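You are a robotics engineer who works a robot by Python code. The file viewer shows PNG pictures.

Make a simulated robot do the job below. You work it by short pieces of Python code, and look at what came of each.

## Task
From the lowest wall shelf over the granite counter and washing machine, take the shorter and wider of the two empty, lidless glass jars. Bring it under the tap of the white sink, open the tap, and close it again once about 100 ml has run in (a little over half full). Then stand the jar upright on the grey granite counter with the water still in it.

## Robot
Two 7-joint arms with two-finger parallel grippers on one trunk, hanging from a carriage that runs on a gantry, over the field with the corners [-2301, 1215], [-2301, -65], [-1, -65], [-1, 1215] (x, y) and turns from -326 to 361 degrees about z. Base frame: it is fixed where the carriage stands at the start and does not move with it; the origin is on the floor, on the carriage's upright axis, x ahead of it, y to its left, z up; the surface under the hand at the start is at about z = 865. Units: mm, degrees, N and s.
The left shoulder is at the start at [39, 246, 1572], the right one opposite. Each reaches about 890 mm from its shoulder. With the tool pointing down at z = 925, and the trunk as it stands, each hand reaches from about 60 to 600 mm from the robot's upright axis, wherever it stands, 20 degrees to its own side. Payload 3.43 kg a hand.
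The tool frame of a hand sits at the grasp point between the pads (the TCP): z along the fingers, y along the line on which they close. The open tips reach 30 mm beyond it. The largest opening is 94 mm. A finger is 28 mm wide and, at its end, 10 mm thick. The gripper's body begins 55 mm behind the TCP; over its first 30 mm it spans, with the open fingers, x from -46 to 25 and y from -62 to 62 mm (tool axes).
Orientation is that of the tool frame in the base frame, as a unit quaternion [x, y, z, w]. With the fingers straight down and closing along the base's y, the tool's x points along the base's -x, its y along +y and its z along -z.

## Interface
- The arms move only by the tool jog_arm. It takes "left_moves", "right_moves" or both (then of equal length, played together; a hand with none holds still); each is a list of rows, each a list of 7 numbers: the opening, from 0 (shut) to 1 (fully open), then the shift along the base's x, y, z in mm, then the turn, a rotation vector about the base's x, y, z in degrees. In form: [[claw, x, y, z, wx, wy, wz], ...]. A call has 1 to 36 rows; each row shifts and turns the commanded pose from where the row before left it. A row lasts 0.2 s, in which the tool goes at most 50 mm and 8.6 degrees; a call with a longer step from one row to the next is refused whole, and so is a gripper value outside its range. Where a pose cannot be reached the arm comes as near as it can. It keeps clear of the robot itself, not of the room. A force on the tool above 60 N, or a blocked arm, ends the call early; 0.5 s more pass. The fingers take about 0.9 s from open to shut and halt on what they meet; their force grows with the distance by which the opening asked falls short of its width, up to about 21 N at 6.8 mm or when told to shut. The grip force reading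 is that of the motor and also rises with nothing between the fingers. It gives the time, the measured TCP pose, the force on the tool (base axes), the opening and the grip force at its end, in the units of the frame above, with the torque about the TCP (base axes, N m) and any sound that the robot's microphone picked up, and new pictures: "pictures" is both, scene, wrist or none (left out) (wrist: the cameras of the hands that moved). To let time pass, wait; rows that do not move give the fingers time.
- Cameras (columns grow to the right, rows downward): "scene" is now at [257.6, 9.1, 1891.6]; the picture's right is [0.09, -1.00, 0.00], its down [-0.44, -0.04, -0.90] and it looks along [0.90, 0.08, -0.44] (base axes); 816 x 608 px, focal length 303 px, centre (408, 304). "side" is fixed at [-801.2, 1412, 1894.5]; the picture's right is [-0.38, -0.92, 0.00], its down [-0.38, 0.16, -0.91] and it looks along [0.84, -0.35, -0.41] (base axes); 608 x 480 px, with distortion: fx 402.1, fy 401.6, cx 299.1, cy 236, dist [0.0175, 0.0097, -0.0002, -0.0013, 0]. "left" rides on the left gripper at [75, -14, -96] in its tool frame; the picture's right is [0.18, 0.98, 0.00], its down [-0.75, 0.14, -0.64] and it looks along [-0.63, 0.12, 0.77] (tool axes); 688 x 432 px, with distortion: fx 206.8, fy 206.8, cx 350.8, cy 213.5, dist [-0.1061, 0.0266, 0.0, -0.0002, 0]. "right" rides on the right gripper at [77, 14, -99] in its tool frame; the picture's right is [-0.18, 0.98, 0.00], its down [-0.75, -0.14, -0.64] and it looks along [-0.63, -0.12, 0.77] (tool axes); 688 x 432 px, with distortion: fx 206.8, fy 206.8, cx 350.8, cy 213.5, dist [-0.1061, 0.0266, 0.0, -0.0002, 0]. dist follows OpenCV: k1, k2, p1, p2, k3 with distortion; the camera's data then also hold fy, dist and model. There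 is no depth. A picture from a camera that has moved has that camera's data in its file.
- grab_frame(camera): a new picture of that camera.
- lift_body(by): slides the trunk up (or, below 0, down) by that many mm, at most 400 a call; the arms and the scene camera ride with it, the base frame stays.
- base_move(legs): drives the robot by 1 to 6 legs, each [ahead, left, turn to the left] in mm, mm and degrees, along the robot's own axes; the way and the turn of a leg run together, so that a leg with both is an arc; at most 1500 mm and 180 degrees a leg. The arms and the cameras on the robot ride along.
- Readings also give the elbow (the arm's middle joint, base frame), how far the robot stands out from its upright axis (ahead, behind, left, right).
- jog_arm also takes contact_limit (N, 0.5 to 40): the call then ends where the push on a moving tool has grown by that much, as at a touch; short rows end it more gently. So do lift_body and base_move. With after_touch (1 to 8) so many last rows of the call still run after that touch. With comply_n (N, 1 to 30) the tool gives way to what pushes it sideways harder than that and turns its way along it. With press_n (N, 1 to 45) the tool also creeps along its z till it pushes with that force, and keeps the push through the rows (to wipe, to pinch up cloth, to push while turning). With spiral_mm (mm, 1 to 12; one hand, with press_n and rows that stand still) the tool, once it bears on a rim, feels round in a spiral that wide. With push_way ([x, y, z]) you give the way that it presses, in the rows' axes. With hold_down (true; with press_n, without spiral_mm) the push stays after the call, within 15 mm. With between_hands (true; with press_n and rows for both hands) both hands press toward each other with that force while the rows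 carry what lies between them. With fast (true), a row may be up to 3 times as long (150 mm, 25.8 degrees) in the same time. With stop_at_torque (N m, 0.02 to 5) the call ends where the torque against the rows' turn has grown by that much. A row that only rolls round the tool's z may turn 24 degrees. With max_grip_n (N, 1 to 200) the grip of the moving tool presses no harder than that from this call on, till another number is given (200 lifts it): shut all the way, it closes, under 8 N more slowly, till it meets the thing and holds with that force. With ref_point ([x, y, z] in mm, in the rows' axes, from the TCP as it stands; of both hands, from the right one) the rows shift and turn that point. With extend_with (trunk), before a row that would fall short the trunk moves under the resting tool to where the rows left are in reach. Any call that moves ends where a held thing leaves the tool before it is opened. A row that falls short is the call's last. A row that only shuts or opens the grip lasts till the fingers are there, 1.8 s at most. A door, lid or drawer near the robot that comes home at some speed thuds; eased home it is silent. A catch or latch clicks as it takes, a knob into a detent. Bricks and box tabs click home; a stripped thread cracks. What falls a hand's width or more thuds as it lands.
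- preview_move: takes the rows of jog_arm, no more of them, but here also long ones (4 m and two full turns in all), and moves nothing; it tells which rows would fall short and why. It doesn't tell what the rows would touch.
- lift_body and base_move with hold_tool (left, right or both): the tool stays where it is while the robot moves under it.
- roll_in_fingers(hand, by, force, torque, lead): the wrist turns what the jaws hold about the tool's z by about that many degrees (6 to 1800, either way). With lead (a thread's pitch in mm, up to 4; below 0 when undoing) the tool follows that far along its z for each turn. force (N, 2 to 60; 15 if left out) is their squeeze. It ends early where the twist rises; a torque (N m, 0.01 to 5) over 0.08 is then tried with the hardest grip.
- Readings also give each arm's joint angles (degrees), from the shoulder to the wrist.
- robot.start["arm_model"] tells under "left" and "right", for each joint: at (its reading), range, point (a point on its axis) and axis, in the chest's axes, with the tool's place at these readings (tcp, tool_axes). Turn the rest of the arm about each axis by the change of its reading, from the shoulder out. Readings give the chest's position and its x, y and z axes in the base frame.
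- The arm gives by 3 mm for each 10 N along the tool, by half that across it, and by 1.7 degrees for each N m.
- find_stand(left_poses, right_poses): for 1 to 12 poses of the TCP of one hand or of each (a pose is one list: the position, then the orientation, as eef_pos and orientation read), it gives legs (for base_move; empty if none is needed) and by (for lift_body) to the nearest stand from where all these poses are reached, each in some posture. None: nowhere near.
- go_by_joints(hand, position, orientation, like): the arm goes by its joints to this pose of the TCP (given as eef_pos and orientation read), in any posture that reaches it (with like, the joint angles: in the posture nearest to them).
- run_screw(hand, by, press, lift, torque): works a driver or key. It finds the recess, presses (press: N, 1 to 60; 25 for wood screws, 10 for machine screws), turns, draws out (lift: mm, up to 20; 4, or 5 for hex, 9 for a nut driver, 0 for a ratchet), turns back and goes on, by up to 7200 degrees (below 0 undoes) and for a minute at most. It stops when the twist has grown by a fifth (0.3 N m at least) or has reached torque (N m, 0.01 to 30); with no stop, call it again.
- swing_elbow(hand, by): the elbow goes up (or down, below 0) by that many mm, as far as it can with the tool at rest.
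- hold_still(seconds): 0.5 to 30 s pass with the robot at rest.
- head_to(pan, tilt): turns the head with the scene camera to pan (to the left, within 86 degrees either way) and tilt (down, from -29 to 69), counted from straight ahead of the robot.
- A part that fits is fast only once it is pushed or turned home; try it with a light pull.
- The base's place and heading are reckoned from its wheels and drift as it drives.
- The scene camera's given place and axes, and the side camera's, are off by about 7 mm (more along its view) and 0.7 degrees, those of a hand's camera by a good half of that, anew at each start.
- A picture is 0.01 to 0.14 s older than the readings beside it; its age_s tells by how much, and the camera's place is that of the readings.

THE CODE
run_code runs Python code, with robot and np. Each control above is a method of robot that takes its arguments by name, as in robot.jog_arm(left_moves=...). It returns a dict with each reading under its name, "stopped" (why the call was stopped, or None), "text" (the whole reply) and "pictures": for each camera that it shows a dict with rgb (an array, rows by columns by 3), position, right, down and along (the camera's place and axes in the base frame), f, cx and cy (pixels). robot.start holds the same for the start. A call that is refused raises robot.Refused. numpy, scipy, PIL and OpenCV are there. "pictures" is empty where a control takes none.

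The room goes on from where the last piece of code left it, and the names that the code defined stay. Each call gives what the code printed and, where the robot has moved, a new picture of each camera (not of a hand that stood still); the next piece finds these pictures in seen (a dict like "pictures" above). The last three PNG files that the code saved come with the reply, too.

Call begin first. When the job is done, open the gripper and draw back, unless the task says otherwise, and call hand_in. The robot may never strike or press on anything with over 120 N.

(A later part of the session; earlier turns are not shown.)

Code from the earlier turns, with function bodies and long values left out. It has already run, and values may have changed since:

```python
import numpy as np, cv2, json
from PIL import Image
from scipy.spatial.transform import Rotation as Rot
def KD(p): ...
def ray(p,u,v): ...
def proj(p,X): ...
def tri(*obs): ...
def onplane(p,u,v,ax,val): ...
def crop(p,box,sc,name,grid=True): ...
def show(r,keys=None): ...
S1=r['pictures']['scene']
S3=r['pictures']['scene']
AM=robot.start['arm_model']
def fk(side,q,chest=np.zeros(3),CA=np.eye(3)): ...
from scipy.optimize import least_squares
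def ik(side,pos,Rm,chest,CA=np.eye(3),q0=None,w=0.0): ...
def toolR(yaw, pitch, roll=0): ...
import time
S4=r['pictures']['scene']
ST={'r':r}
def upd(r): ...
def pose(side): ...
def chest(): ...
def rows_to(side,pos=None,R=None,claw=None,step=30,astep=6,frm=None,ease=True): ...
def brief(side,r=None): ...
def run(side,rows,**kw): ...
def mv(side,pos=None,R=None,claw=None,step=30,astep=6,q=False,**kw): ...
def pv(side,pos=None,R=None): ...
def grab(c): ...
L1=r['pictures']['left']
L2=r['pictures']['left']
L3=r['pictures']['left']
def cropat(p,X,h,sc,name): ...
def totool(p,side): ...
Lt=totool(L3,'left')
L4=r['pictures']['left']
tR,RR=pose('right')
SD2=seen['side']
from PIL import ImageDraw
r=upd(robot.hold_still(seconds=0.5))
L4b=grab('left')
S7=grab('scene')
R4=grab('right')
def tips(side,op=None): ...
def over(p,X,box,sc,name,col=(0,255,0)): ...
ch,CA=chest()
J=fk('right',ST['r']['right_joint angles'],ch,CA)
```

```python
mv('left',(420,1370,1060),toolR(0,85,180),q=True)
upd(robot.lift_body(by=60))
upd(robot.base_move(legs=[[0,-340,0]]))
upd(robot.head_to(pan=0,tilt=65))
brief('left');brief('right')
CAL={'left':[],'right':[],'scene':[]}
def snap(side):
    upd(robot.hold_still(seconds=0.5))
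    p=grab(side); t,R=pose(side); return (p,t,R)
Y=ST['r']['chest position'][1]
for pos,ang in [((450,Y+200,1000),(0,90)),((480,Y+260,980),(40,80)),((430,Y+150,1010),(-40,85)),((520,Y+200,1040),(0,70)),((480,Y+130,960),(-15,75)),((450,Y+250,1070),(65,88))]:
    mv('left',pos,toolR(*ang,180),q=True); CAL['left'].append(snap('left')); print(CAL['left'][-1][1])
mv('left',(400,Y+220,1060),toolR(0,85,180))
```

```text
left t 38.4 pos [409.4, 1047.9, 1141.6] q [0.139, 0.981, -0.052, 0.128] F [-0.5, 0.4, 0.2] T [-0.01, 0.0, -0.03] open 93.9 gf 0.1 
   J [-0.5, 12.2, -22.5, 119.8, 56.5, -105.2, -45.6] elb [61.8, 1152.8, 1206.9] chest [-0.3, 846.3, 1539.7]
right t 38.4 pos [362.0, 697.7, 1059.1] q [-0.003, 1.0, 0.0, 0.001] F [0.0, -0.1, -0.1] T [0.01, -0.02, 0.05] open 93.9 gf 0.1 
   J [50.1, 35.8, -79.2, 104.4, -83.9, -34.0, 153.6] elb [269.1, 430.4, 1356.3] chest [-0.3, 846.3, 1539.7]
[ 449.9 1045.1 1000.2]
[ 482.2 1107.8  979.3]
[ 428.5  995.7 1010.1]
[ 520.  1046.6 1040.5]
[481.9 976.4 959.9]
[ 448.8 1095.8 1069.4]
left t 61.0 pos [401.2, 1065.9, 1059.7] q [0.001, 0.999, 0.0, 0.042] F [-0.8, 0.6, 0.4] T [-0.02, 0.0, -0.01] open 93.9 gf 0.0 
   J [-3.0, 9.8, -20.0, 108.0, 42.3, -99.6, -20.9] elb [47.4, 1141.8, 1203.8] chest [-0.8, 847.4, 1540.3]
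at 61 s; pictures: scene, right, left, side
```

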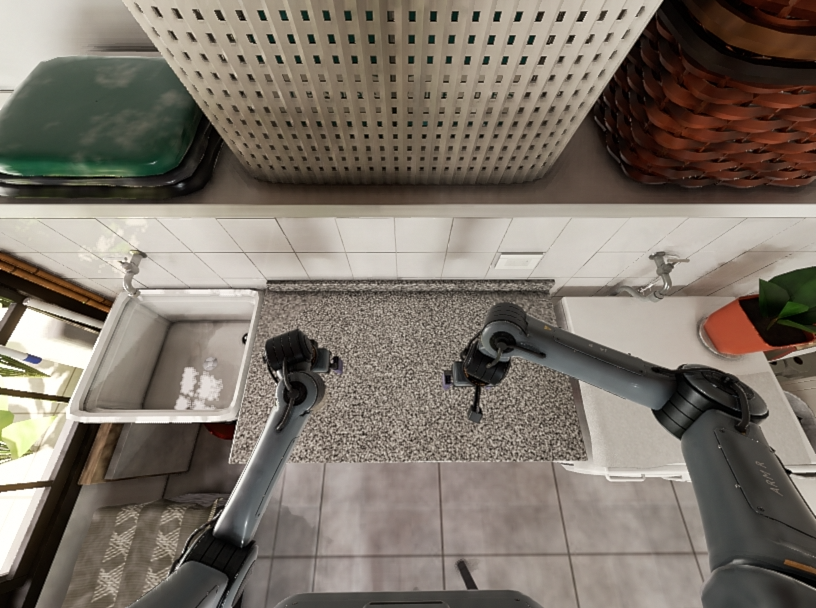

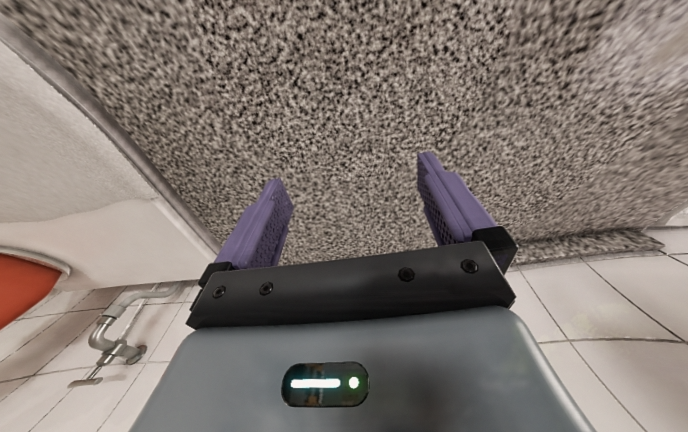

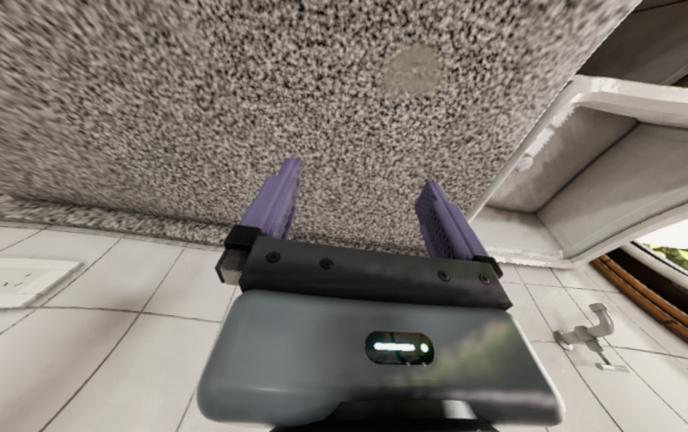

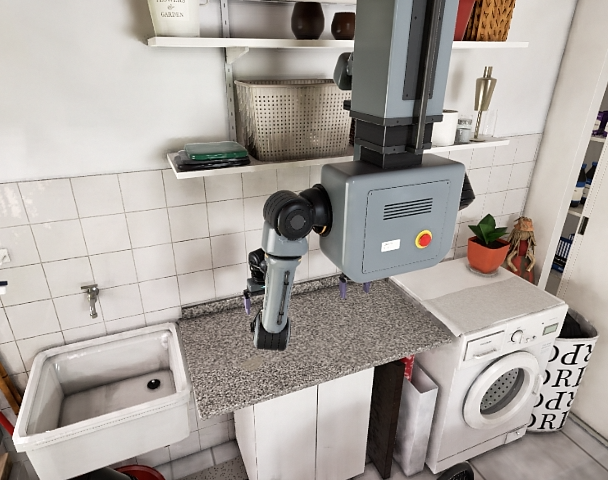

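```python
def upd(r):
    ST['r']=r
    if r.get('stopped'): print('STOPPED:',r['stopped'])
    known=('time_s','left_','right_','trunk travel','robot x','stands out','chest ','head pan')
    for l in r['text'].split('\n'):
        if l.strip() and not l.startswith(known): print('  >>',l)
    return r
mv('right',(450,Y-200,1030),toolR(0,85,180))
upd(robot.swing_elbow(hand='right',by=-100)); brief('right')
for pos,ang in [((450,Y-200,1000),(0,90)),((480,Y-260,980),(-40,80)),((430,Y-150,1010),(35,85)),((520,Y-200,1040),(0,70)),((480,Y-130,960),(15,75)),((450,Y-250,1070),(-65,88))]:
    mv('right',pos,toolR(*ang,180),q=True); CAL['right'].append(snap('right')); print(CAL['right'][-1][1])
mv('right',(400,Y-220,1060),toolR(0,85,180))
```

```text
>> right joints allow a turn about the tool's z of: [40.0, -330.0]
right t 62.8 pos [450.1, 645.2, 1031.6] q [-0.001, 0.999, -0.002, 0.042] F [1.0, 0.5, -0.2] T [0.01, 0.02, -0.02] open 93.9 gf 0.1 
   J [56.1, 38.4, -85.5, 90.1, -68.2, -29.5, 135.0] elb [280.2, 417.7, 1381.0] chest [-0.8, 847.4, 1540.4]
right t 64.3 pos [450.5, 645.5, 1031.7] q [-0.002, 0.999, -0.001, 0.043] F [0.6, 0.9, 0.2] T [0.01, -0.04, 0.01] open 93.9 gf 0.0 
   J [32.6, 31.4, -47.4, 86.3, -83.8, -48.9, 122.0] elb [221.9, 444.4, 1296.7] chest [-0.7, 847.4, 1540.2]
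  >> right joints allow a turn about the tool's z of: [50.0, -330.0]
[448.  647.1 998.9]
  >> right joints allow a turn about the tool's z of: [190.0, -360.0]
[482.3 584.9 979.5]
  >> right joints allow a turn about the tool's z of: [90.0, -300.0]
[ 429.6  696.4 1011.7]
  >> right joints allow a turn about the tool's z of: [210.0, -330.0]
[ 519.8  647.3 1039.8]
  >> right joints allow a turn about the tool's z of: [200.0, -320.0]
[478.5 716.7 958.5]
  >> right joints allow a turn about the tool's z of: [150.0, -60.0]
[ 450.6  597.8 1071. ]
  >> right joints allow a turn about the tool's z of: [210.0, -70.0]
right t 87.3 pos [401.3, 625.3, 1059.5] q [0.0, 0.999, -0.001, 0.045] F [0.9, 0.3, -0.2] T [0.0, 0.04, 0.01] open 93.9 gf 0.0 
   J [-6.6, -4.9, 5.5, 109.4, -28.8, -98.2, 22.4] elb [32.5, 627.8, 1200.6] chest [-1.1, 848.4, 1539.6]
at 87 s; pictures: scene, right, side
```

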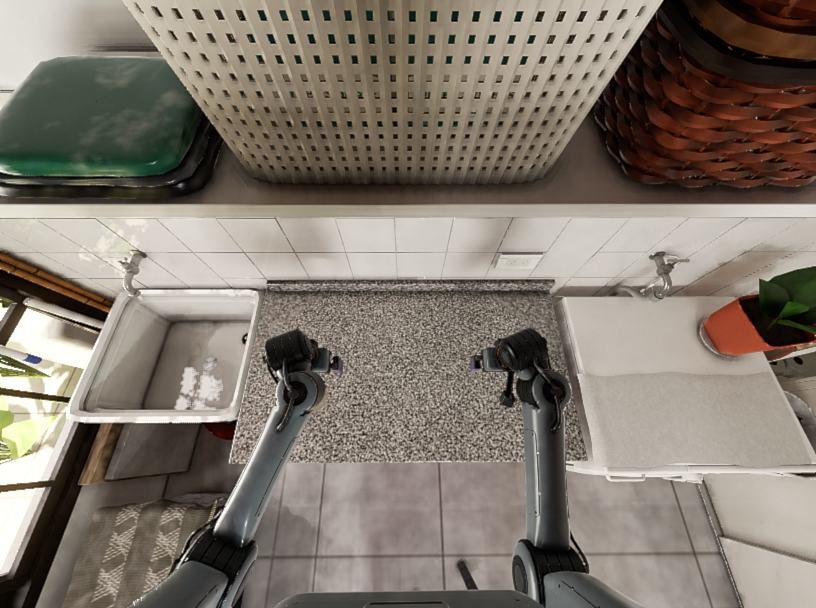

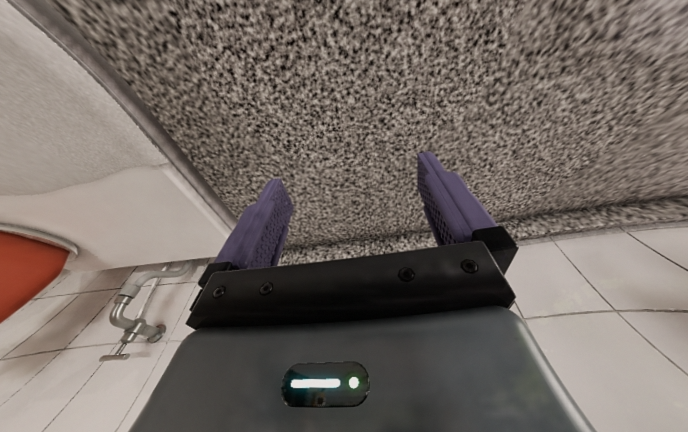

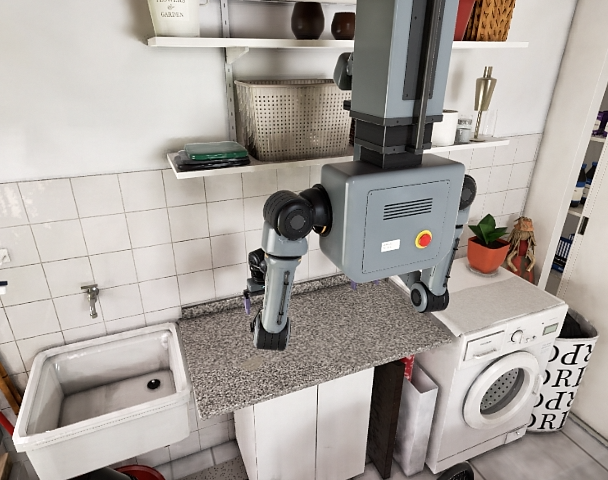

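```python
def corr(p,c):
    q=dict(p); M=np.stack([p['right'],p['down'],p['along']],1)
    U,_,Vt=np.linalg.svd(M); M=U@Vt
    q['position']=p['position']+M@c[:3]; M2=M@Rot.from_rotvec(np.radians(c[3:6])).as_matrix()
    q['right'],q['down'],q['along']=M2.T
    return q
def rays(p,uv):
    K,D=KD(p)
    n=cv2.undistortPointsIter(np.array(uv,float).reshape(-1,1,2),K,D,None,None,(cv2.TERM_CRITERIA_COUNT|cv2.TERM_CRITERIA_EPS,50,1e-9))[:,0]
    return n[:,:1]*p['right']+n[:,1:]*p['down']+p['along']
def onz(p,uv,z):
    d=rays(p,uv); return p['position']+d*((z-p['position'][2])/d[:,2])[:,None]
def rectify(p,x0,x1,y0,y1,z,res=1.0,hand=True):
    xs=np.arange(x0,x1,res);ys=np.arange(y0,y1,res);X,Yy=np.meshgrid(xs,ys)
    P=np.stack([X.ravel(),Yy.ravel(),np.full(X.size,z)],1); uv=proj(p,P).reshape(*X.shape,2).astype(np.float32)
    C=P-p['position']; dep=(C@p['along']); ok=(dep>0.5*np.linalg.norm(C,axis=1)).reshape(X.shape)
    g=cv2.cvtColor(p['rgb'],cv2.COLOR_RGB2GRAY); im=cv2.remap(g,uv[...,0],uv[...,1],cv2.INTER_CUBIC)
    ok&=(uv[...,0]>5)&(uv[...,0]<g.shape[1]-5)&(uv[...,1]>5)&(uv[...,1]<g.shape[0]-5)
    if hand:
        ok&=(uv[...,1]<230)&~((uv[...,1]>148)&(((uv[...,0]>200)&(uv[...,0]<305))|((uv[...,0]>410)&(uv[...,0]<520))))
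    return im,ok,uv
def matches(ps,z,box,srch=22,W=20):
    Rr=[rectify(p,*box,z) for p in ps]; out=[]
    for i in range(len(ps)):
        for j in range(i+1,len(ps)):
            a,oa,ua=Rr[i];b,ob,ub=Rr[j]; a=cv2.GaussianBlur(a,(0,0),1);b=cv2.GaussianBlur(b,(0,0),1); A=[];B=[]
            for y in range(W+srch,a.shape[0]-W-srch,25):
                for x in range(W+srch,a.shape[1]-W-srch,25):
                    if not oa[y-W:y+W+1,x-W:x+W+1].all() or not ob[y-W:y+W+1,x-W:x+W+1].all(): continue
                    m=cv2.matchTemplate(b[y-W-srch:y+W+srch+1,x-W-srch:x+W+srch+1],a[y-W:y+W+1,x-W:x+W+1],cv2.TM_CCOEFF_NORMED)
                    _,mx,_,(u,v)=cv2.minMaxLoc(m)
                    if mx<0.6 or min(u,v)<1 or max(u,v)>2*srch-1: continue
                    du=.5*(m[v,u-1]-m[v,u+1])/(m[v,u-1]-2*mx+m[v,u+1]);dv=.5*(m[v-1,u]-m[v+1,u])/(m[v-1,u]-2*mx+m[v+1,u])
                    A.append(ua[y,x]);B.append(proj(ps[j],[box[0]+x+u-srch+du,box[2]+y+v-srch+dv,z]))
            if len(A)>3: out.append((i,j,np.array(A),np.array(B)))
    return out
CC={}
for side,box in [('left',(190,700,780,1330)),('right',(190,700,350,950))]:
    ps=[c[0] for c in CAL[side]]; x=np.r_[np.zeros(6),850.]
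    for it in range(2):
        M=matches([corr(p,x) for p in ps],x[6],box,srch=24 if it==0 else 8)
        def f(x):
            q=[corr(p,x) for p in ps]
            return np.concatenate([(onz(q[i],A,x[6])-onz(q[j],B,x[6]))[:,:2].ravel() for i,j,A,B in M]+[x[:3]*0.5,x[3:6]*1.0])
        sol=least_squares(f,x,loss='soft_l1',f_scale=1.0); 
        print(side,len(M),sum(len(m[2]) for m in M),'before',np.abs(f(np.r_[np.zeros(6),850.])).mean().round(2),'after',np.abs(sol.fun).mean().round(2),sol.x.round(2)); x=sol.x
    CC[side]=x[:6]
for side,n in (('left','a.png'),('right','b.png')):
    p=corr(seen.get(side) or grab(side),CC[side]); over(p,tips(side),(240,130,470,230),5,n)
```

```text
left 15 547 before 5.81 after 0.47 [-6.2200e+00  1.4700e+00 -1.4440e+01  1.4000e-01 -1.0000e-01 -2.1000e-01
  8.4308e+02]
left 15 713 before 5.88 after 0.48 [-6.280e+00  1.400e+00 -1.442e+01  1.400e-01 -8.000e-02 -2.200e-01
  8.428e+02]
right 15 614 before 1.39 after 0.54 [ 1.2900e+00 -4.8000e+00  3.7100e+00 -4.1000e-01 -3.3000e-01  2.5000e-01
  8.3917e+02]
right 15 667 before 1.47 after 0.56 [ 1.3700e+00 -5.1000e+00  3.9000e+00 -4.3000e-01 -3.3000e-01  2.4000e-01
  8.3878e+02]
at 87 s; pictures: a.png, b.png
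```

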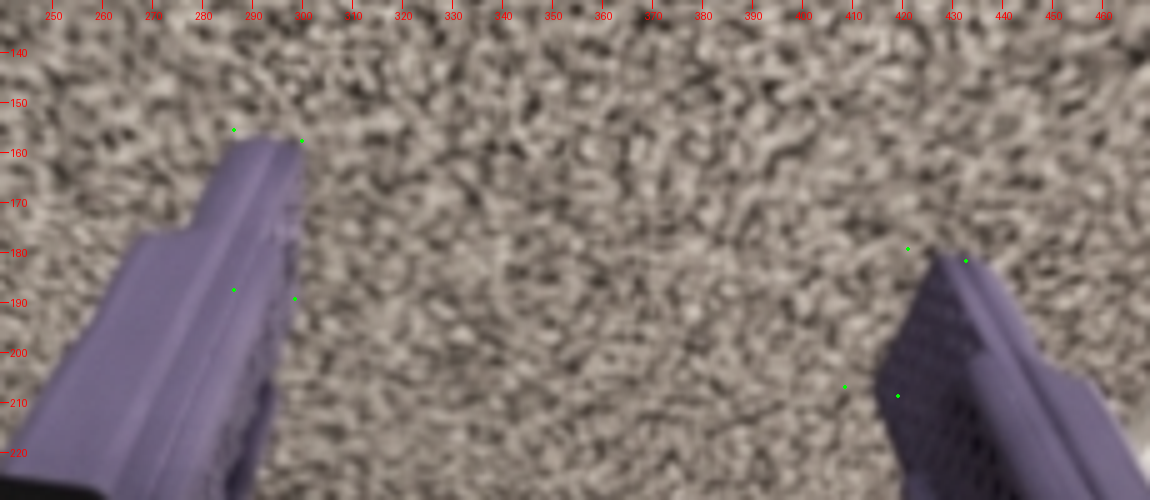

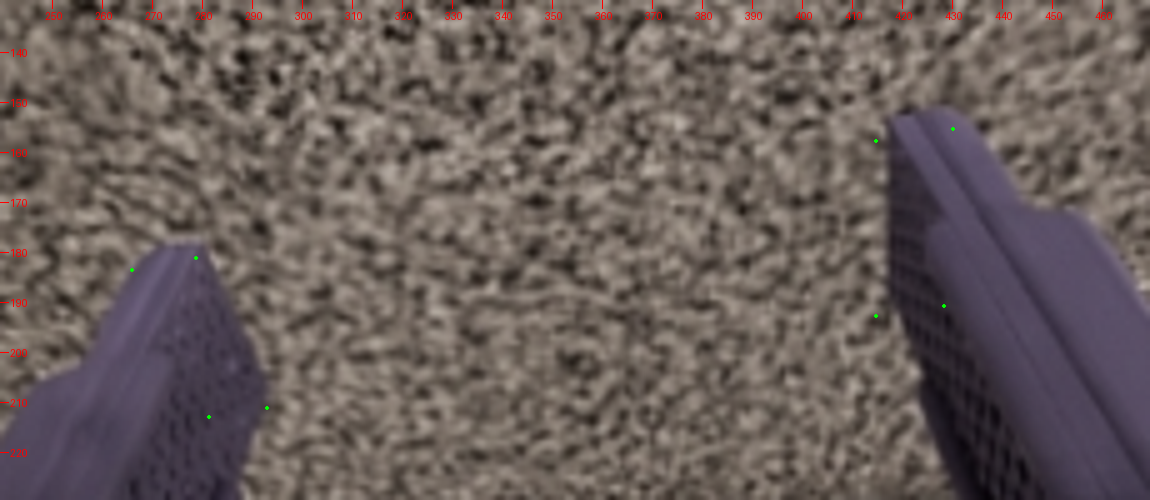

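```python
mv('right',(430,Y-200,895),toolR(0,90,180))
r=run('right',[[1,0,0,-1.5,0,0,0]]*26,contact_limit=3); brief('right')
zt=r['right_eef_pos'][2]
r=upd(robot.hold_still(seconds=0.6)); brief('right')
mv('right',(400,Y-220,1060),toolR(0,85,180))
```

```text
>> right joints allow a turn about the tool's z of: [120.0, -320.0]
right t 89.6 pos [429.8, 645.3, 896.4] q [0.002, 1.0, 0.0, -0.001] F [1.1, -0.5, 0.7] T [-0.02, -0.03, 0.01] open 93.9 gf 0.1 
   J [5.1, 5.1, -9.0, 71.4, -22.8, -74.7, 31.1] elb [101.6, 574.2, 1204.4] chest [-1.2, 848.4, 1539.6]
STOPPED: stopped in row 20 (right hand): the force on the tool changed by as much as was asked; the commanded pose now lies on the row's line, as far along as the tool got
  >> right joints allow a turn about the tool's z of: [110.0, -320.0]
  >> stopped in row 20 (right hand): the force on the tool changed by as much as was asked; the commanded pose now lies on the row's line, as far along as the tool got
right t 94.0 pos [429.5, 646.0, 870.8] q [0.002, 1.0, 0.0, -0.001] F [-0.1, -0.2, 0.3] T [-0.01, 0.03, 0.01] open 93.9 gf 0.0 
   J [7.2, 5.6, -11.5, 64.9, -20.4, -69.9, 30.5] elb [112.8, 577.6, 1209.4] chest [-1.1, 848.4, 1539.6]
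right t 94.6 pos [429.5, 646.0, 870.7] q [0.002, 1.0, 0.0, -0.001] F [0.5, -0.4, -0.8] T [0.02, -0.04, -0.01] open 93.9 gf 0.1 
   J [7.2, 5.6, -11.5, 64.9, -20.5, -69.8, 30.5] elb [112.8, 577.6, 1209.4] chest [-1.1, 848.4, 1539.6]
  >> right joints allow a turn about the tool's z of: [210.0, -60.0]
right t 97.1 pos [399.6, 625.2, 1058.1] q [-0.001, 0.999, 0.001, 0.043] F [0.2, -0.1, -0.6] T [0.0, -0.04, -0.01] open 93.9 gf 0.1 
   J [-6.5, -6.0, 6.8, 109.4, -31.1, -98.5, 23.0] elb [32.4, 632.3, 1198.8] chest [-1.1, 848.4, 1539.6]
at 97 s; pictures: scene, side
```

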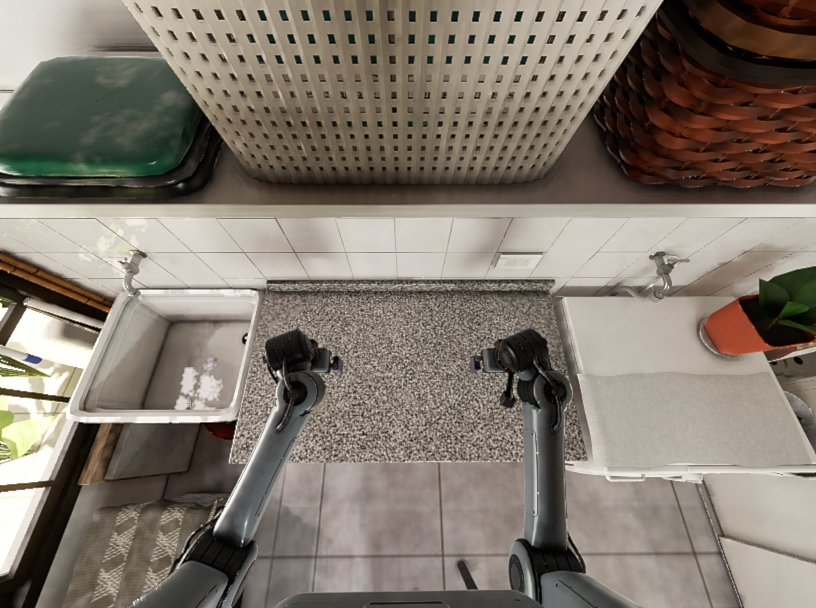

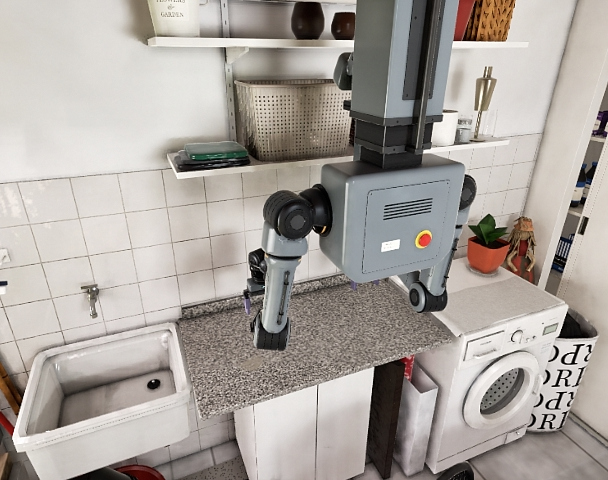

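```python
ZC=840.5
TIP={'left':[((14,-48,29.5),(300,158)),((14,48,29.5),(426.5,180.5)),((-14,48,29.5),(414.5,206.5))],
     'right':[((14,-48,29.5),(280,178.5)),((-14,-48,29.5),(293,206)),((14,48,29.5),(417,153))]}
for side,box in [('left',(190,700,780,1330)),('right',(190,700,350,950))]:
    ps=[c[0] for c in CAL[side]]; x=CC[side].copy(); p0,t0,R0=CAL[side][0]
    M=matches([corr(p,x) for p in ps],ZC,box,srch=8)
    TX=np.array([t0+R0@np.array(a) for a,b in TIP[side]]); TU=np.array([b for a,b in TIP[side]])
    def f(x):
        q=[corr(p,x) for p in ps]
        return np.concatenate([(onz(q[i],A,ZC)-onz(q[j],B,ZC))[:,:2].ravel() for i,j,A,B in M]+[3*(proj(q[0],TX)-TU).ravel()])
    sol=least_squares(f,x,loss='soft_l1',f_scale=1.5); CC[side]=sol.x
    print(side,np.abs(sol.fun).mean().round(2),sol.x.round(2),(sol.fun[-6:]/3).round(1))
cL=lambda p:corr(p,CC['left']); cR=lambda p:corr(p,CC['right'])
print('bar right end',tri((cL(L1),330.3,205.2),(cL(L3),376.8,189.5),(cL(L2),339,181.5)))
print('bar left end',tri((cL(L1),362.5,212),(cL(L2),383,188.7),(cL(L3),398,204.5)))
print('outlet collar top',tri((cL(L1),377,144),(cL(L2),376.3,98),(cL(L3),433.7,126.5)))
print('tile cross',tri((cL(L1),328,179.5),(cL(L2),348.5,171.3),(cL(L3),350.3,166)))
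# gripper point model
def boxpts(x0,x1,y0,y1,z0,z1,st=8):
    g=[np.linspace(a,b,max(2,int(np.ceil((b-a)/st))+1)) for a,b in((x0,x1),(y0,y1),(z0,z1))]
    P=np.stack(np.meshgrid(*g),-1).reshape(-1,3)
    return P[(P[:,0]==x0)|(P[:,0]==x1)|(P[:,1]==y0)|(P[:,1]==y1)|(P[:,2]==z0)|(P[:,2]==z1)]
def gpts(side,op):
    h=op/2; sy=1 if side=='right' else -1
    P=[boxpts(-14,14,h,h+10,0,30),boxpts(-14,14,-h-10,-h,0,30),boxpts(-15,15,h,h+16,-65,0),boxpts(-15,15,-h-16,-h,-65,0),
       boxpts(-27,25,-48,48,-105,-55),boxpts(-46,-25,-25,25,-105,-65),boxpts(-33,33,-33,33,-150,-105),boxpts(60,100,sy*16-18,sy*16+18,-135,-92),boxpts(30,60,0,sy*1+2,-130,-110)]
    return np.concatenate(P)
def arm_sph(side,q,ch,CA):
    t,T,P,A=fk(side,q,ch,CA); S=[]
    for k in (-25,0,25): S.append([*(P[5]+A[5]*k),40]); S.append([*(P[4]+A[4]*k),42])
    for a in np.linspace(0,1,7): S.append([*(P[3]*(1-a)+P[4]*a),42])
    S.append([*P[3],62])
    for a in np.linspace(0,1,6): S.append([*(P[1]*(1-a)+P[3]*a),58])
    return np.array(S)
def sd_cyl(P,c,r,z0,z1):
    a=np.hypot(P[:,0]-c[0],P[:,1]-c[1])-r; b=np.maximum(z0-P[:,2],P[:,2]-z1)
    return np.minimum(np.maximum(a,b),0)+np.hypot(np.maximum(a,0),np.maximum(b,0))
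def sd_box(P,lo,hi):
    d=np.maximum(np.array(lo)-P,P-np.array(hi)); return np.minimum(d.max(1),0)+np.linalg.norm(np.maximum(d,0),axis=1)
OB={'tall':lambda P:sd_cyl(P,(562,-45),25,1560,1663),'brass':lambda P:np.minimum(np.minimum(sd_cyl(P,(501,73),40,1670,1805),sd_cyl(P,(501,73),14,1560,1848)),sd_cyl(P,(501,73),41,1560,1570)),
    'wall':lambda P:738-P[:,0],'shelf':lambda P:sd_box(P,(443,-60,1540),(740,1300,1563)),'up':lambda P:sd_box(P,(436,-60,1895),(740,1300,1930)),
    'bag':lambda P:sd_cyl(P,(620,245),95,1560,1830),'closet':lambda P:P[:,1]+600}
def clear(side,q,ch,CA,op=80):
    t,T,_,_=fk(side,q,ch,CA); G=gpts(side,op)@T.T+t; S=arm_sph(side,q,ch,CA)
    return {k:round(min(f(G).min(),(f(S[:,:3])-S[:,3]).min())) for k,f in OB.items()}
```

```text
left 0.52 [ -6.63  -0.14 -13.79   0.05  -0.06  -0.21] [-1.8 -0.8 -1.7 -1.  -2.9  1. ]
right 0.59 [ 1.11 -3.86  3.27 -0.37 -0.32  0.24] [-4.  -0.3 -2.5  2.5 -2.2  0.7]
bar right end (array([ 686.9, 1612.8, 1101. ]), [0.8, 0.3, 0.7])
bar left end (array([ 685.4, 1668.6, 1101.4]), [0.7, 0.4, 0.5])
outlet collar top (array([ 628.7, 1639.3, 1016.3]), [0.6, 0.5, 0.1])
tile cross (array([ 742.3, 1628. , 1050.1]), [0.8, 0.8, 0.1])
at 97 s; pictures: none, as the robot has not moved
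```

```python
JAR=np.array([645,11,1600.])
rng=np.random.default_rng(0)
ch0=np.array([-5,-40,1625.]); res=[]
seeds=[np.array(a,float) for a in ([80,20,0,50,0,-60,0],[80,60,-70,50,-20,-70,30],[80,50,-90,50,0,80,-90],[70,40,-45,60,40,-60,-30],[90,30,-120,50,40,60,90])]
t0=time.time()
for yaw,pitch,roll in [(98,35,180),(95,50,180),(90,60,180),(90,70,180),(45,75,180),(30,80,180),(0,90,180),(0,80,180),(15,75,180),(60,65,180),(60,70,135),(45,70,135),(90,70,90),(90,60,90)]:
    Rm=toolR(yaw,pitch,roll); tp=JAR+np.array([0,0,10])-Rm[:,2]*8; best=None
    for sd in seeds:
        q,e=ik('right',tp,Rm,ch0,q0=sd,w=0.01)
        if e>2: continue
        c=clear('right',q,ch0,np.eye(3)); m=min(v for k,v in c.items() if k!='shelf')
        if best is None or m>best[0]: best=(m,c,q.round())
    print((yaw,pitch,roll),best)
print(time.time()-t0)
```

```text
(98, 35, 180) (9, {'tall': 9, 'brass': 70, 'wall': 17, 'shelf': 23, 'up': 107, 'bag': 117, 'closet': 255}, array([ 108.,    5., -101.,   37.,  -55.,   65.,   53.]))
(95, 50, 180) (7, {'tall': 7, 'brass': 68, 'wall': 17, 'shelf': 21, 'up': 100, 'bag': 118, 'closet': 256}, array([  96.,  -13.,   51.,    5.,  -67., -101.,  -14.]))
(90, 60, 180) (4, {'tall': 4, 'brass': 67, 'wall': 28, 'shelf': 21, 'up': 74, 'bag': 116, 'closet': 256}, array([  98.,  -14.,   41.,    5.,  -65., -101.,   -8.]))
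(90, 70, 180) (9, {'tall': 9, 'brass': 66, 'wall': 29, 'shelf': 22, 'up': 56, 'bag': 119, 'closet': 256}, array([ 100.,  -17.,   33.,    5.,  -53., -104.,  -18.]))
(45, 75, 180) (8, {'tall': 18, 'brass': 13, 'wall': 44, 'shelf': 22, 'up': 8, 'bag': 90, 'closet': 256}, array([ 131.,  -15., -144.,   47.,  -38.,   65.,  130.]))
(30, 80, 180) None
(0, 90, 180) None
(0, 80, 180) None
(15, 75, 180) (-28, {'tall': 23, 'brass': -28, 'wall': 62, 'shelf': 22, 'up': 8, 'bag': 83, 'closet': 256}, array([ 129.,  -20., -144.,   40.,  -53.,   63.,  148.]))
(60, 65, 180) (5, {'tall': 5, 'brass': 60, 'wall': 39, 'shelf': 21, 'up': 26, 'bag': 95, 'closet': 256}, array([ 134.,   -5., -143.,   61.,  -16.,   55.,  131.]))
(60, 70, 135) (-2, {'tall': -2, 'brass': 17, 'wall': 37, 'shelf': 11, 'up': -2, 'bag': 114, 'closet': 256}, array([ 124.,  -11., -127.,   39.,  -61.,   57.,   49.]))
(45, 70, 135) (1, {'tall': 1, 'brass': 39, 'wall': 39, 'shelf': 11, 'up': 11, 'bag': 112, 'closet': 256}, array([ 135.,  -10., -144.,   57.,  -25.,   57.,   95.]))
(90, 70, 90) (-7, {'tall': 15, 'brass': 45, 'wall': -7, 'shelf': 9, 'up': 15, 'bag': 85, 'closet': 256}, array([ 122.,  -15., -143.,   31.,  -42.,   80.,  -12.]))
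(90, 60, 90) (-7, {'tall': 12, 'brass': 85, 'wall': -7, 'shelf': 3, 'up': 38, 'bag': 85, 'closet': 256}, array([ 123.,   -4., -130.,   44.,  -36.,   69.,   -7.]))
12.351036787033081
at 97 s; pictures: none, as the robot has not moved
```

```python
def CAh(h): return Rot.from_euler('z',h,degrees=True).as_matrix().T
def margin(side,q):
    rg=np.array(AM[side]['range']); return np.minimum(q-rg[:,0],rg[:,1]-q).min()
t0=time.time()
for h in (0,15,30):
  for cz in (1625,):
    ch0=np.array([-5,-50,cz]); Rm=toolR(98,33,180); tp=JAR+np.array([0,0,2])-Rm[:,2]*8; sols=[]
    for k in range(14):
        rg=np.array(AM['right']['range']); sd=rg[:,0]+rng.random(7)*(rg[:,1]-rg[:,0]); sd[0]=rng.uniform(40,130); sd[1]=rng.uniform(-10,60)
        q,e=ik('right',tp,Rm,ch0,CAh(h),q0=sd,w=0.003)
        if e>2: continue
        c=clear('right',q,ch0,CAh(h),op=74); P=fk('right',q,ch0,CAh(h))[2]
        print(h,q.round(),'m',round(margin('right',q)),c,'elb',P[3].round())
print(time.time()-t0)
```

```text
0 [ 112.   10. -124.   53.    6.   65.  103.] m 23 {'tall': 12, 'brass': 69, 'wall': 22, 'shelf': 15, 'up': 144, 'bag': 116, 'closet': 206} elb [ 354. -332. 1737.]
0 [106.  -2. -98.  24. -68.  66.  40.] m 16 {'tall': 12, 'brass': 69, 'wall': 12, 'shelf': 15, 'up': 106, 'bag': 116, 'closet': 246} elb [ 361. -251. 1712.]
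0 [ 111.   11. -117.   53.   -9.   64.   91.] m 30 {'tall': 12, 'brass': 69, 'wall': 27, 'shelf': 15, 'up': 143, 'bag': 116, 'closet': 204} elb [ 356. -334. 1733.]
0 [ 107.    7. -100.   42.  -47.   63.   60.] m 30 {'tall': 12, 'brass': 69, 'wall': 19, 'shelf': 15, 'up': 129, 'bag': 116, 'closet': 231} elb [ 363. -307. 1716.]
0 [106.   3. -97.  34. -59.  63.  49.] m 25 {'tall': 12, 'brass': 69, 'wall': 15, 'shelf': 15, 'up': 116, 'bag': 116, 'closet': 246} elb [ 363. -284. 1713.]
0 [ 101.  -18.   53.    5.   70.  -96. -145.] m 3 {'tall': 12, 'brass': 69, 'wall': 11, 'shelf': 15, 'up': 102, 'bag': 116, 'closet': 246} elb [ 354. -213. 1709.]
0 [ 113.    8. -134.   50.   28.   64.  121.] m 13 {'tall': 12, 'brass': 69, 'wall': 16, 'shelf': 15, 'up': 147, 'bag': 116, 'closet': 217} elb [ 356. -321. 1736.]
0 [ 109.   11. -110.   50.  -25.   64.   79.] m 34 {'tall': 12, 'brass': 69, 'wall': 27, 'shelf': 15, 'up': 143, 'bag': 116, 'closet': 209} elb [ 358. -329. 1726.]
0 [ 107.    9. -103.   45.  -41.   63.   66.] m 32 {'tall': 12, 'brass': 69, 'wall': 22, 'shelf': 15, 'up': 137, 'bag': 116, 'closet': 222} elb [ 361. -316. 1719.]
15 [ 122.   35. -129.   76.   -5.   54.   96.] m 18 {'tall': 12, 'brass': 69, 'wall': 25, 'shelf': 15, 'up': 143, 'bag': 116, 'closet': 158} elb [ 391. -380. 1764.]
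15 [ 121.   36. -125.   76.  -10.   54.   92.] m 22 {'tall': 12, 'brass': 69, 'wall': 27, 'shelf': 15, 'up': 143, 'bag': 116, 'closet': 155} elb [ 393. -383. 1757.]
15 [ 97.  34. -73.  63. -70.  38.  52.] m 14 {'tall': 12, 'brass': 69, 'wall': 16, 'shelf': 15, 'up': 129, 'bag': 116, 'closet': 180} elb [ 425. -358. 1669.]
15 [ 92.  30. -60.  58. -80.  29.  45.] m 4 {'tall': 12, 'brass': 69, 'wall': 14, 'shelf': 15, 'up': 129, 'bag': 116, 'closet': 199} elb [ 431. -339. 1649.]
15 [ 91.  30. -59.  58. -81.  29.  44.] m 3 {'tall': 12, 'brass': 69, 'wall': 13, 'shelf': 15, 'up': 129, 'bag': 116, 'closet': 200} elb [ 431. -338. 1648.]
15 [102.  36. -84.  67. -59.  44.  59.] m 25 {'tall': 12, 'brass': 69, 'wall': 19, 'shelf': 15, 'up': 133, 'bag': 116, 'closet': 168} elb [ 419. -370. 1687.]
30 [-40. 123.  38.  92. -16.  48.  90.] m 24 {'tall': 12, 'brass': 69, 'wall': 28, 'shelf': 15, 'up': 143, 'bag': 116, 'closet': 130} elb [ 418. -408. 1760.]
30 [112.  63. -97.  88. -49.  42.  71.] m 35 {'tall': 12, 'brass': 69, 'wall': 24, 'shelf': 15, 'up': 144, 'bag': 116, 'closet': 130} elb [ 443. -408. 1689.]
30 [ 98.  62. -76.  86. -62.  37.  64.] m 22 {'tall': 12, 'brass': 69, 'wall': 21, 'shelf': 15, 'up': 142, 'bag': 116, 'closet': 141} elb [ 454. -397. 1657.]
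30 [ 80.  55. -45.  81. -81.  25.  55.] m 3 {'tall': 12, 'brass': 69, 'wall': 17, 'shelf': 15, 'up': 141, 'bag': 116, 'closet': 173} elb [ 470. -365. 1609.]
30 [ 88.  59. -59.  83. -72.  32.  59.] m 12 {'tall': 12, 'brass': 69, 'wall': 19, 'shelf': 15, 'up': 140, 'bag': 116, 'closet': 155} elb [ 463. -383. 1633.]
8.762484073638916
at 97 s; pictures: none, as the robot has not moved
```

```python
r=upd(robot.head_to(pan=86,tilt=35)); Image.fromarray(r['pictures']['scene']['rgb']).save('a.png')
r=upd(robot.head_to(pan=-86,tilt=35)); S8=r['pictures']['scene']
```

```text
at 102 s; pictures: scene, side, a.png
```

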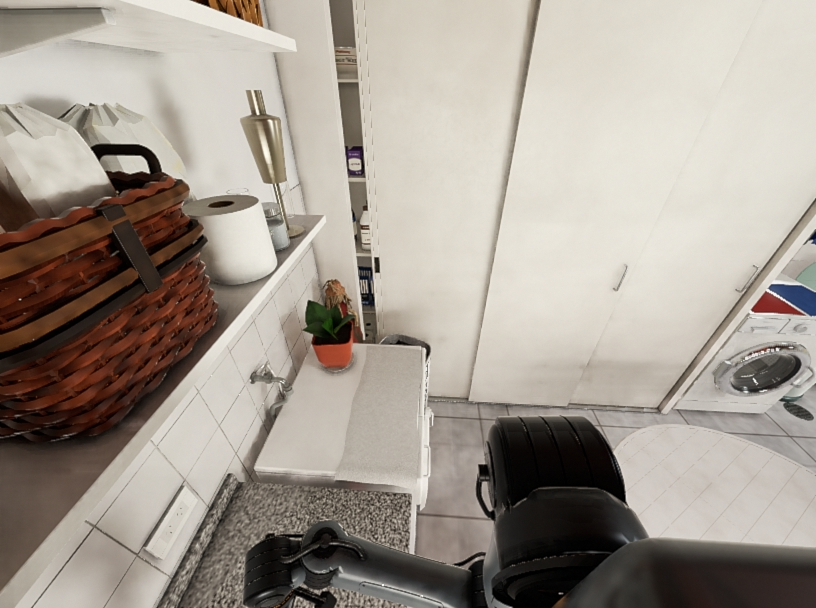

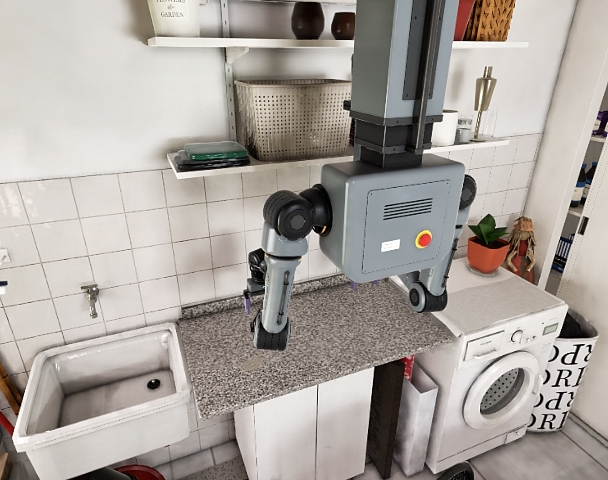

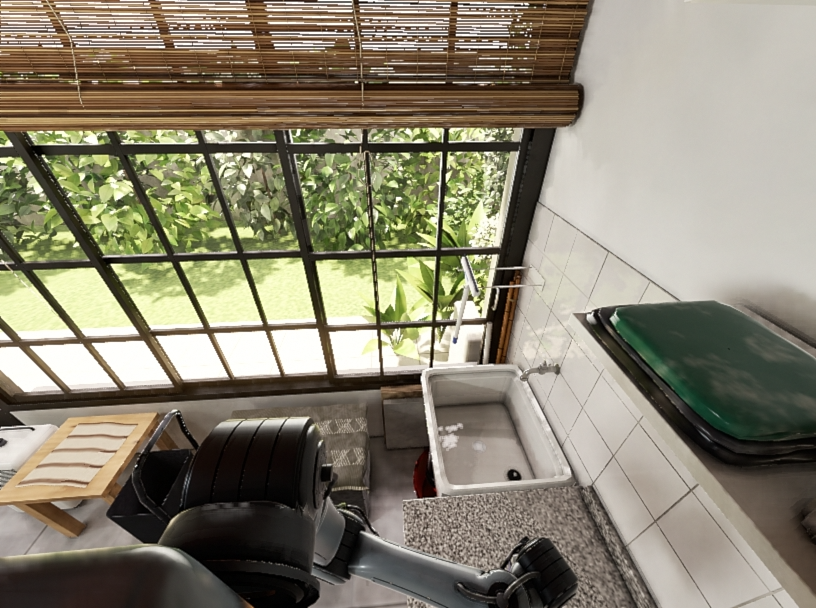

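```python
print(onplane(S8,470,402,2,0),onplane(S8,660,410,2,0))
upd(robot.head_to(pan=-10,tilt=35))
upd(robot.lift_body(by=85))
upd(robot.base_move(legs=[[-400,-250,0]]))
ch,CA=chest(); print(ch,ST['r']['robot x, y, heading'],ST['r']['trunk travel left (down, up)'])
RG=toolR(100,33,180)
rel=np.array([590,-130,5.])
q,e=ik('right',ch+rel,RG,ch,CA,q0=np.array([109,20,-110,60,-25,64,79.]),w=0.01); print(q.round(),e,fk('right',q,ch,CA)[2].round()-ch.round())
mv('right',ch+np.array([560,-250,-250]),toolR(20,55,180))
```

```text
[-178.6 -666.8    0. ] [-1510.5  -698.6     0. ]
[-402.5  601.9 1624.7] [-403.2, 604.5, 0.7] [-778.0, 3.0]
[ 121.   38. -117.   75.  -29.   70.   71.] 0.0008395851381654508 [[  41. -173.    0.]
 [  41. -246.    0.]
 [ 110. -308.   40.]
 [ 294. -432.  132.]
 [ 551. -309.  143.]
 [ 617. -287.  108.]
 [ 609. -242.   78.]]
  >> right joints allow a turn about the tool's z of: [10.0, -20.0]
right t 112.6 pos [154.3, 351.4, 1372.0] q [-0.166, 0.939, 0.052, 0.296] F [0.3, -1.2, -0.3] T [0.01, -0.01, 0.0] open 93.9 gf 0.0 
   J [19.1, -9.7, 8.9, 115.2, 18.7, -102.2, -45.6] elb [-224.7, 409.5, 1320.8] chest [-402.9, 602.5, 1623.2]
at 113 s; pictures: scene, right, left, side
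```

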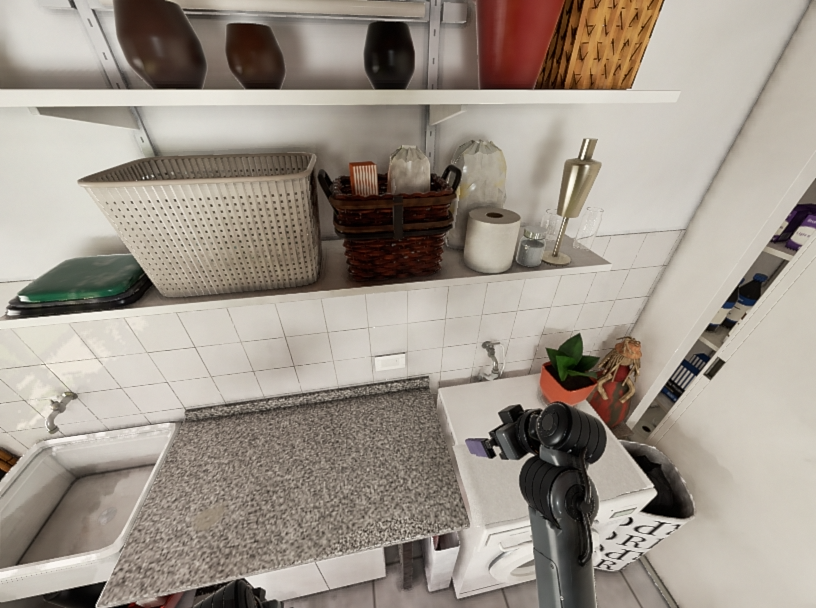

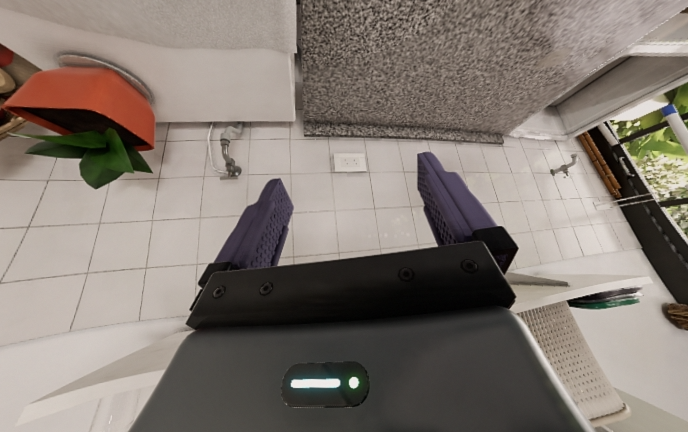

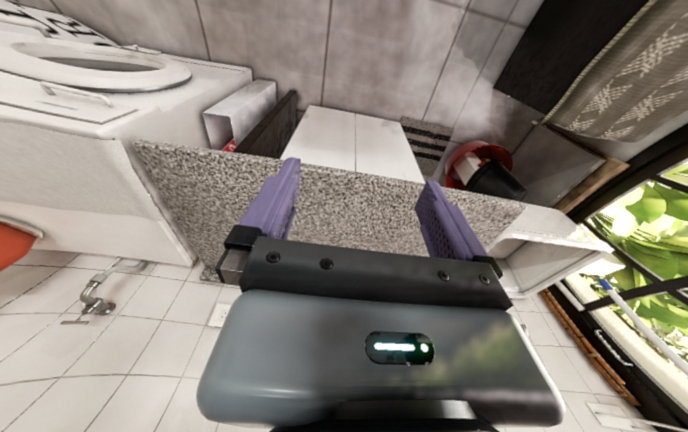

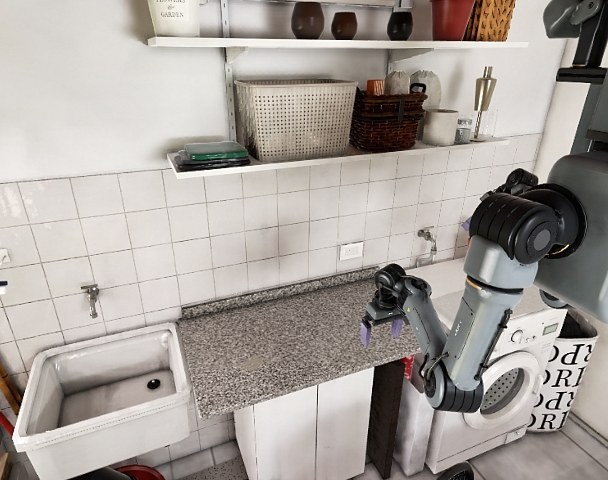

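```python
ch,CA=chest(); qa=np.array(ST['r']['right_joint angles'])
mx=max((gpts('right',94)@fk('right',qa+(q-qa)*a,ch,CA)[1].T+fk('right',qa+(q-qa)*a,ch,CA)[0])[:,0].max() for a in np.linspace(0,1,21)); print('max x',mx)
if mx<360:
    r=upd(robot.go_by_joints(hand='right',position=(ch+rel).tolist(),orientation=Rot.from_matrix(RG).as_quat().tolist(),like=q.tolist())); brief('right'); print(r['stands out'])
```

```text
max x 319.4970523556311
right t 118.5 pos [188.4, 471.9, 1628.5] q [0.673, -0.565, -0.366, -0.306] F [0.8, 0.5, 0.9] T [0.01, -0.01, 0.01] open 93.9 gf 0.2 
   J [119.1, 38.0, -114.0, 73.9, -34.7, 69.1, 67.2] elb [-105.6, 171.6, 1749.4] chest [-402.0, 602.0, 1623.4]
[669.0, 94.0, 362.0, 513.0]
at 119 s; pictures: scene, right, side
```

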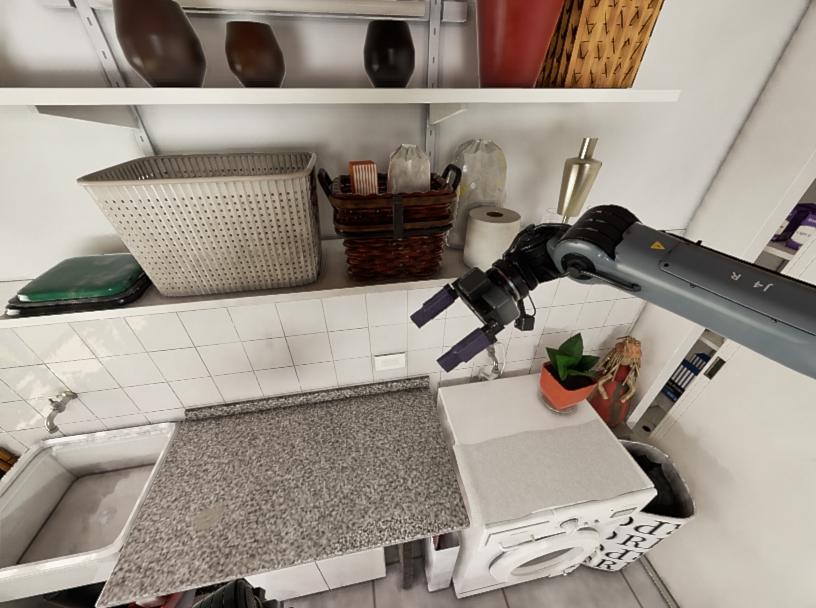

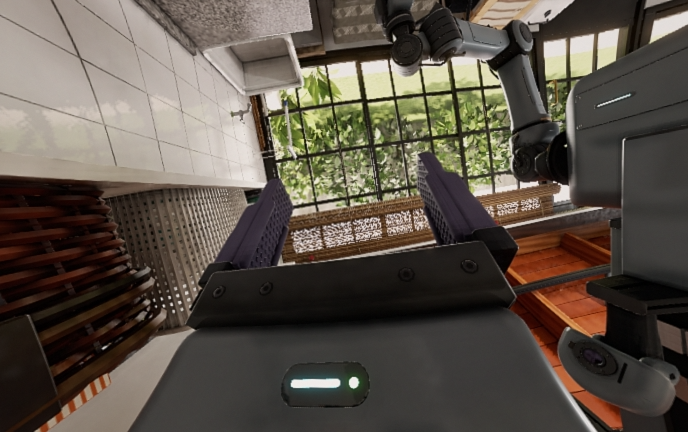

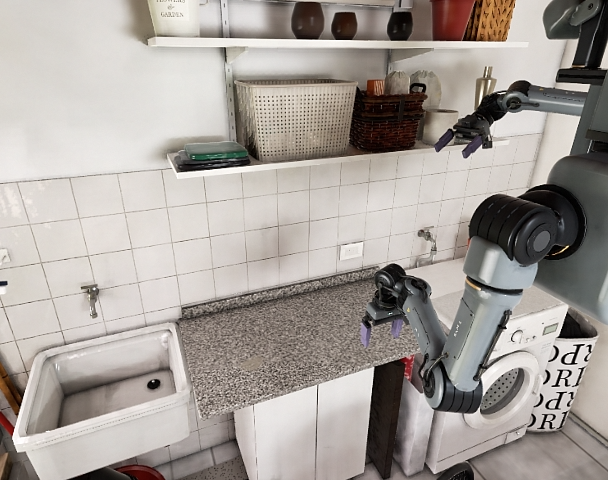

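```python
print('closet handle',tri((S1,594,452),(S3,701,383),(S4,660,448),(seen['scene'],713,368)))
print('door handle',tri((S8,620,278),(S8,620,278)) if False else onplane(S8,620,278,1,-620))
upd(robot.base_move(legs=[[0,-560,0]])); brief('right'); print(ST['r']['robot x, y, heading'])
```

```text
closet handle (array([ 433.7, -675.5, 1081.1]), [4.8, 9.4, 6.0, 8.4])
door handle [-781.  -620.  1088.5]
right t 121.8 pos [196.0, -86.1, 1628.2] q [0.676, -0.561, -0.368, -0.305] F [0.4, -0.1, 1.0] T [0.0, 0.04, -0.01] open 93.9 gf 0.0 
   J [119.1, 38.0, -114.0, 73.9, -34.7, 69.0, 67.1] elb [-93.1, -389.7, 1753.0] chest [-395.9, 36.6, 1622.9]
[-397.2, 39.5, 0.9]
at 122 s; pictures: scene, right, left, side
```

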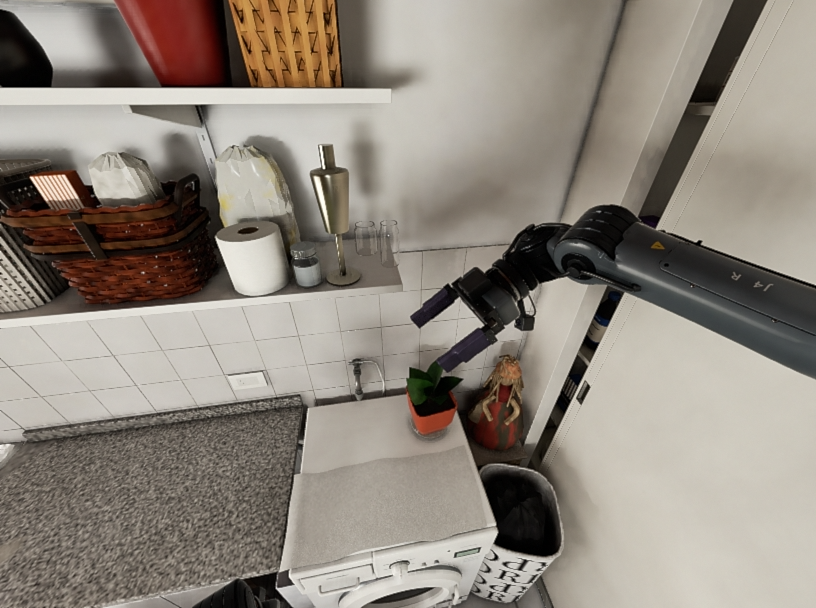

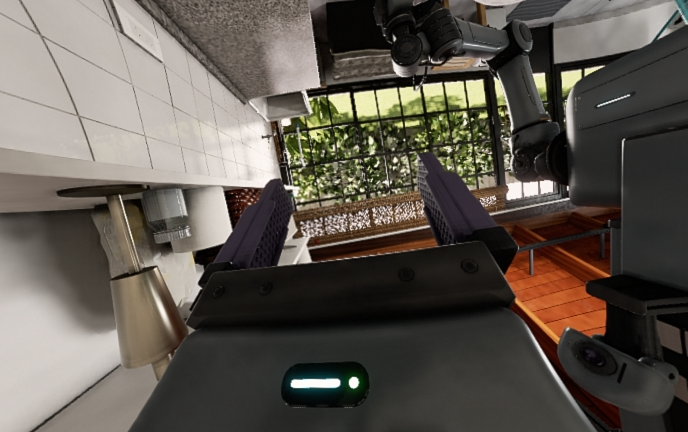

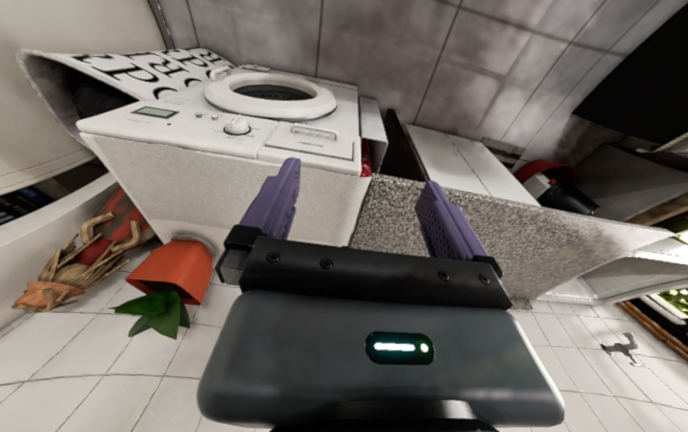

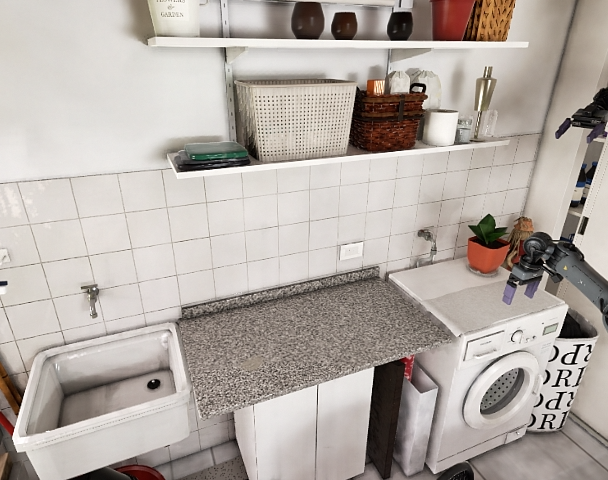

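```python
upd(robot.base_move(legs=[[0,-88,0]])); print(ST['r']['robot x, y, heading'])
upd(robot.base_move(legs=[[200,0,0]])); brief('right'); print(ST['r']['robot x, y, heading'])
S9=grab('scene'); RA=grab('right')
over(S9,[(448,-60,1563),(562,-45,1663),(648,12,1632),(501,73,1846)],(280,150,520,400),4,'a.png')
```

```text
[-394.5, -55.1, 0.9]
right t 124.9 pos [397.9, -172.5, 1628.1] q [0.675, -0.562, -0.368, -0.305] F [-0.6, -0.4, 0.2] T [0.01, 0.06, 0.0] open 93.9 gf 0.0 
   J [119.1, 38.0, -114.0, 73.9, -34.7, 69.1, 67.1] elb [110.7, -475.6, 1752.1] chest [-191.1, -47.6, 1623.3]
[-194.3, -46.5, 0.7]
at 125 s; pictures: scene, right, left, side, a.png
```

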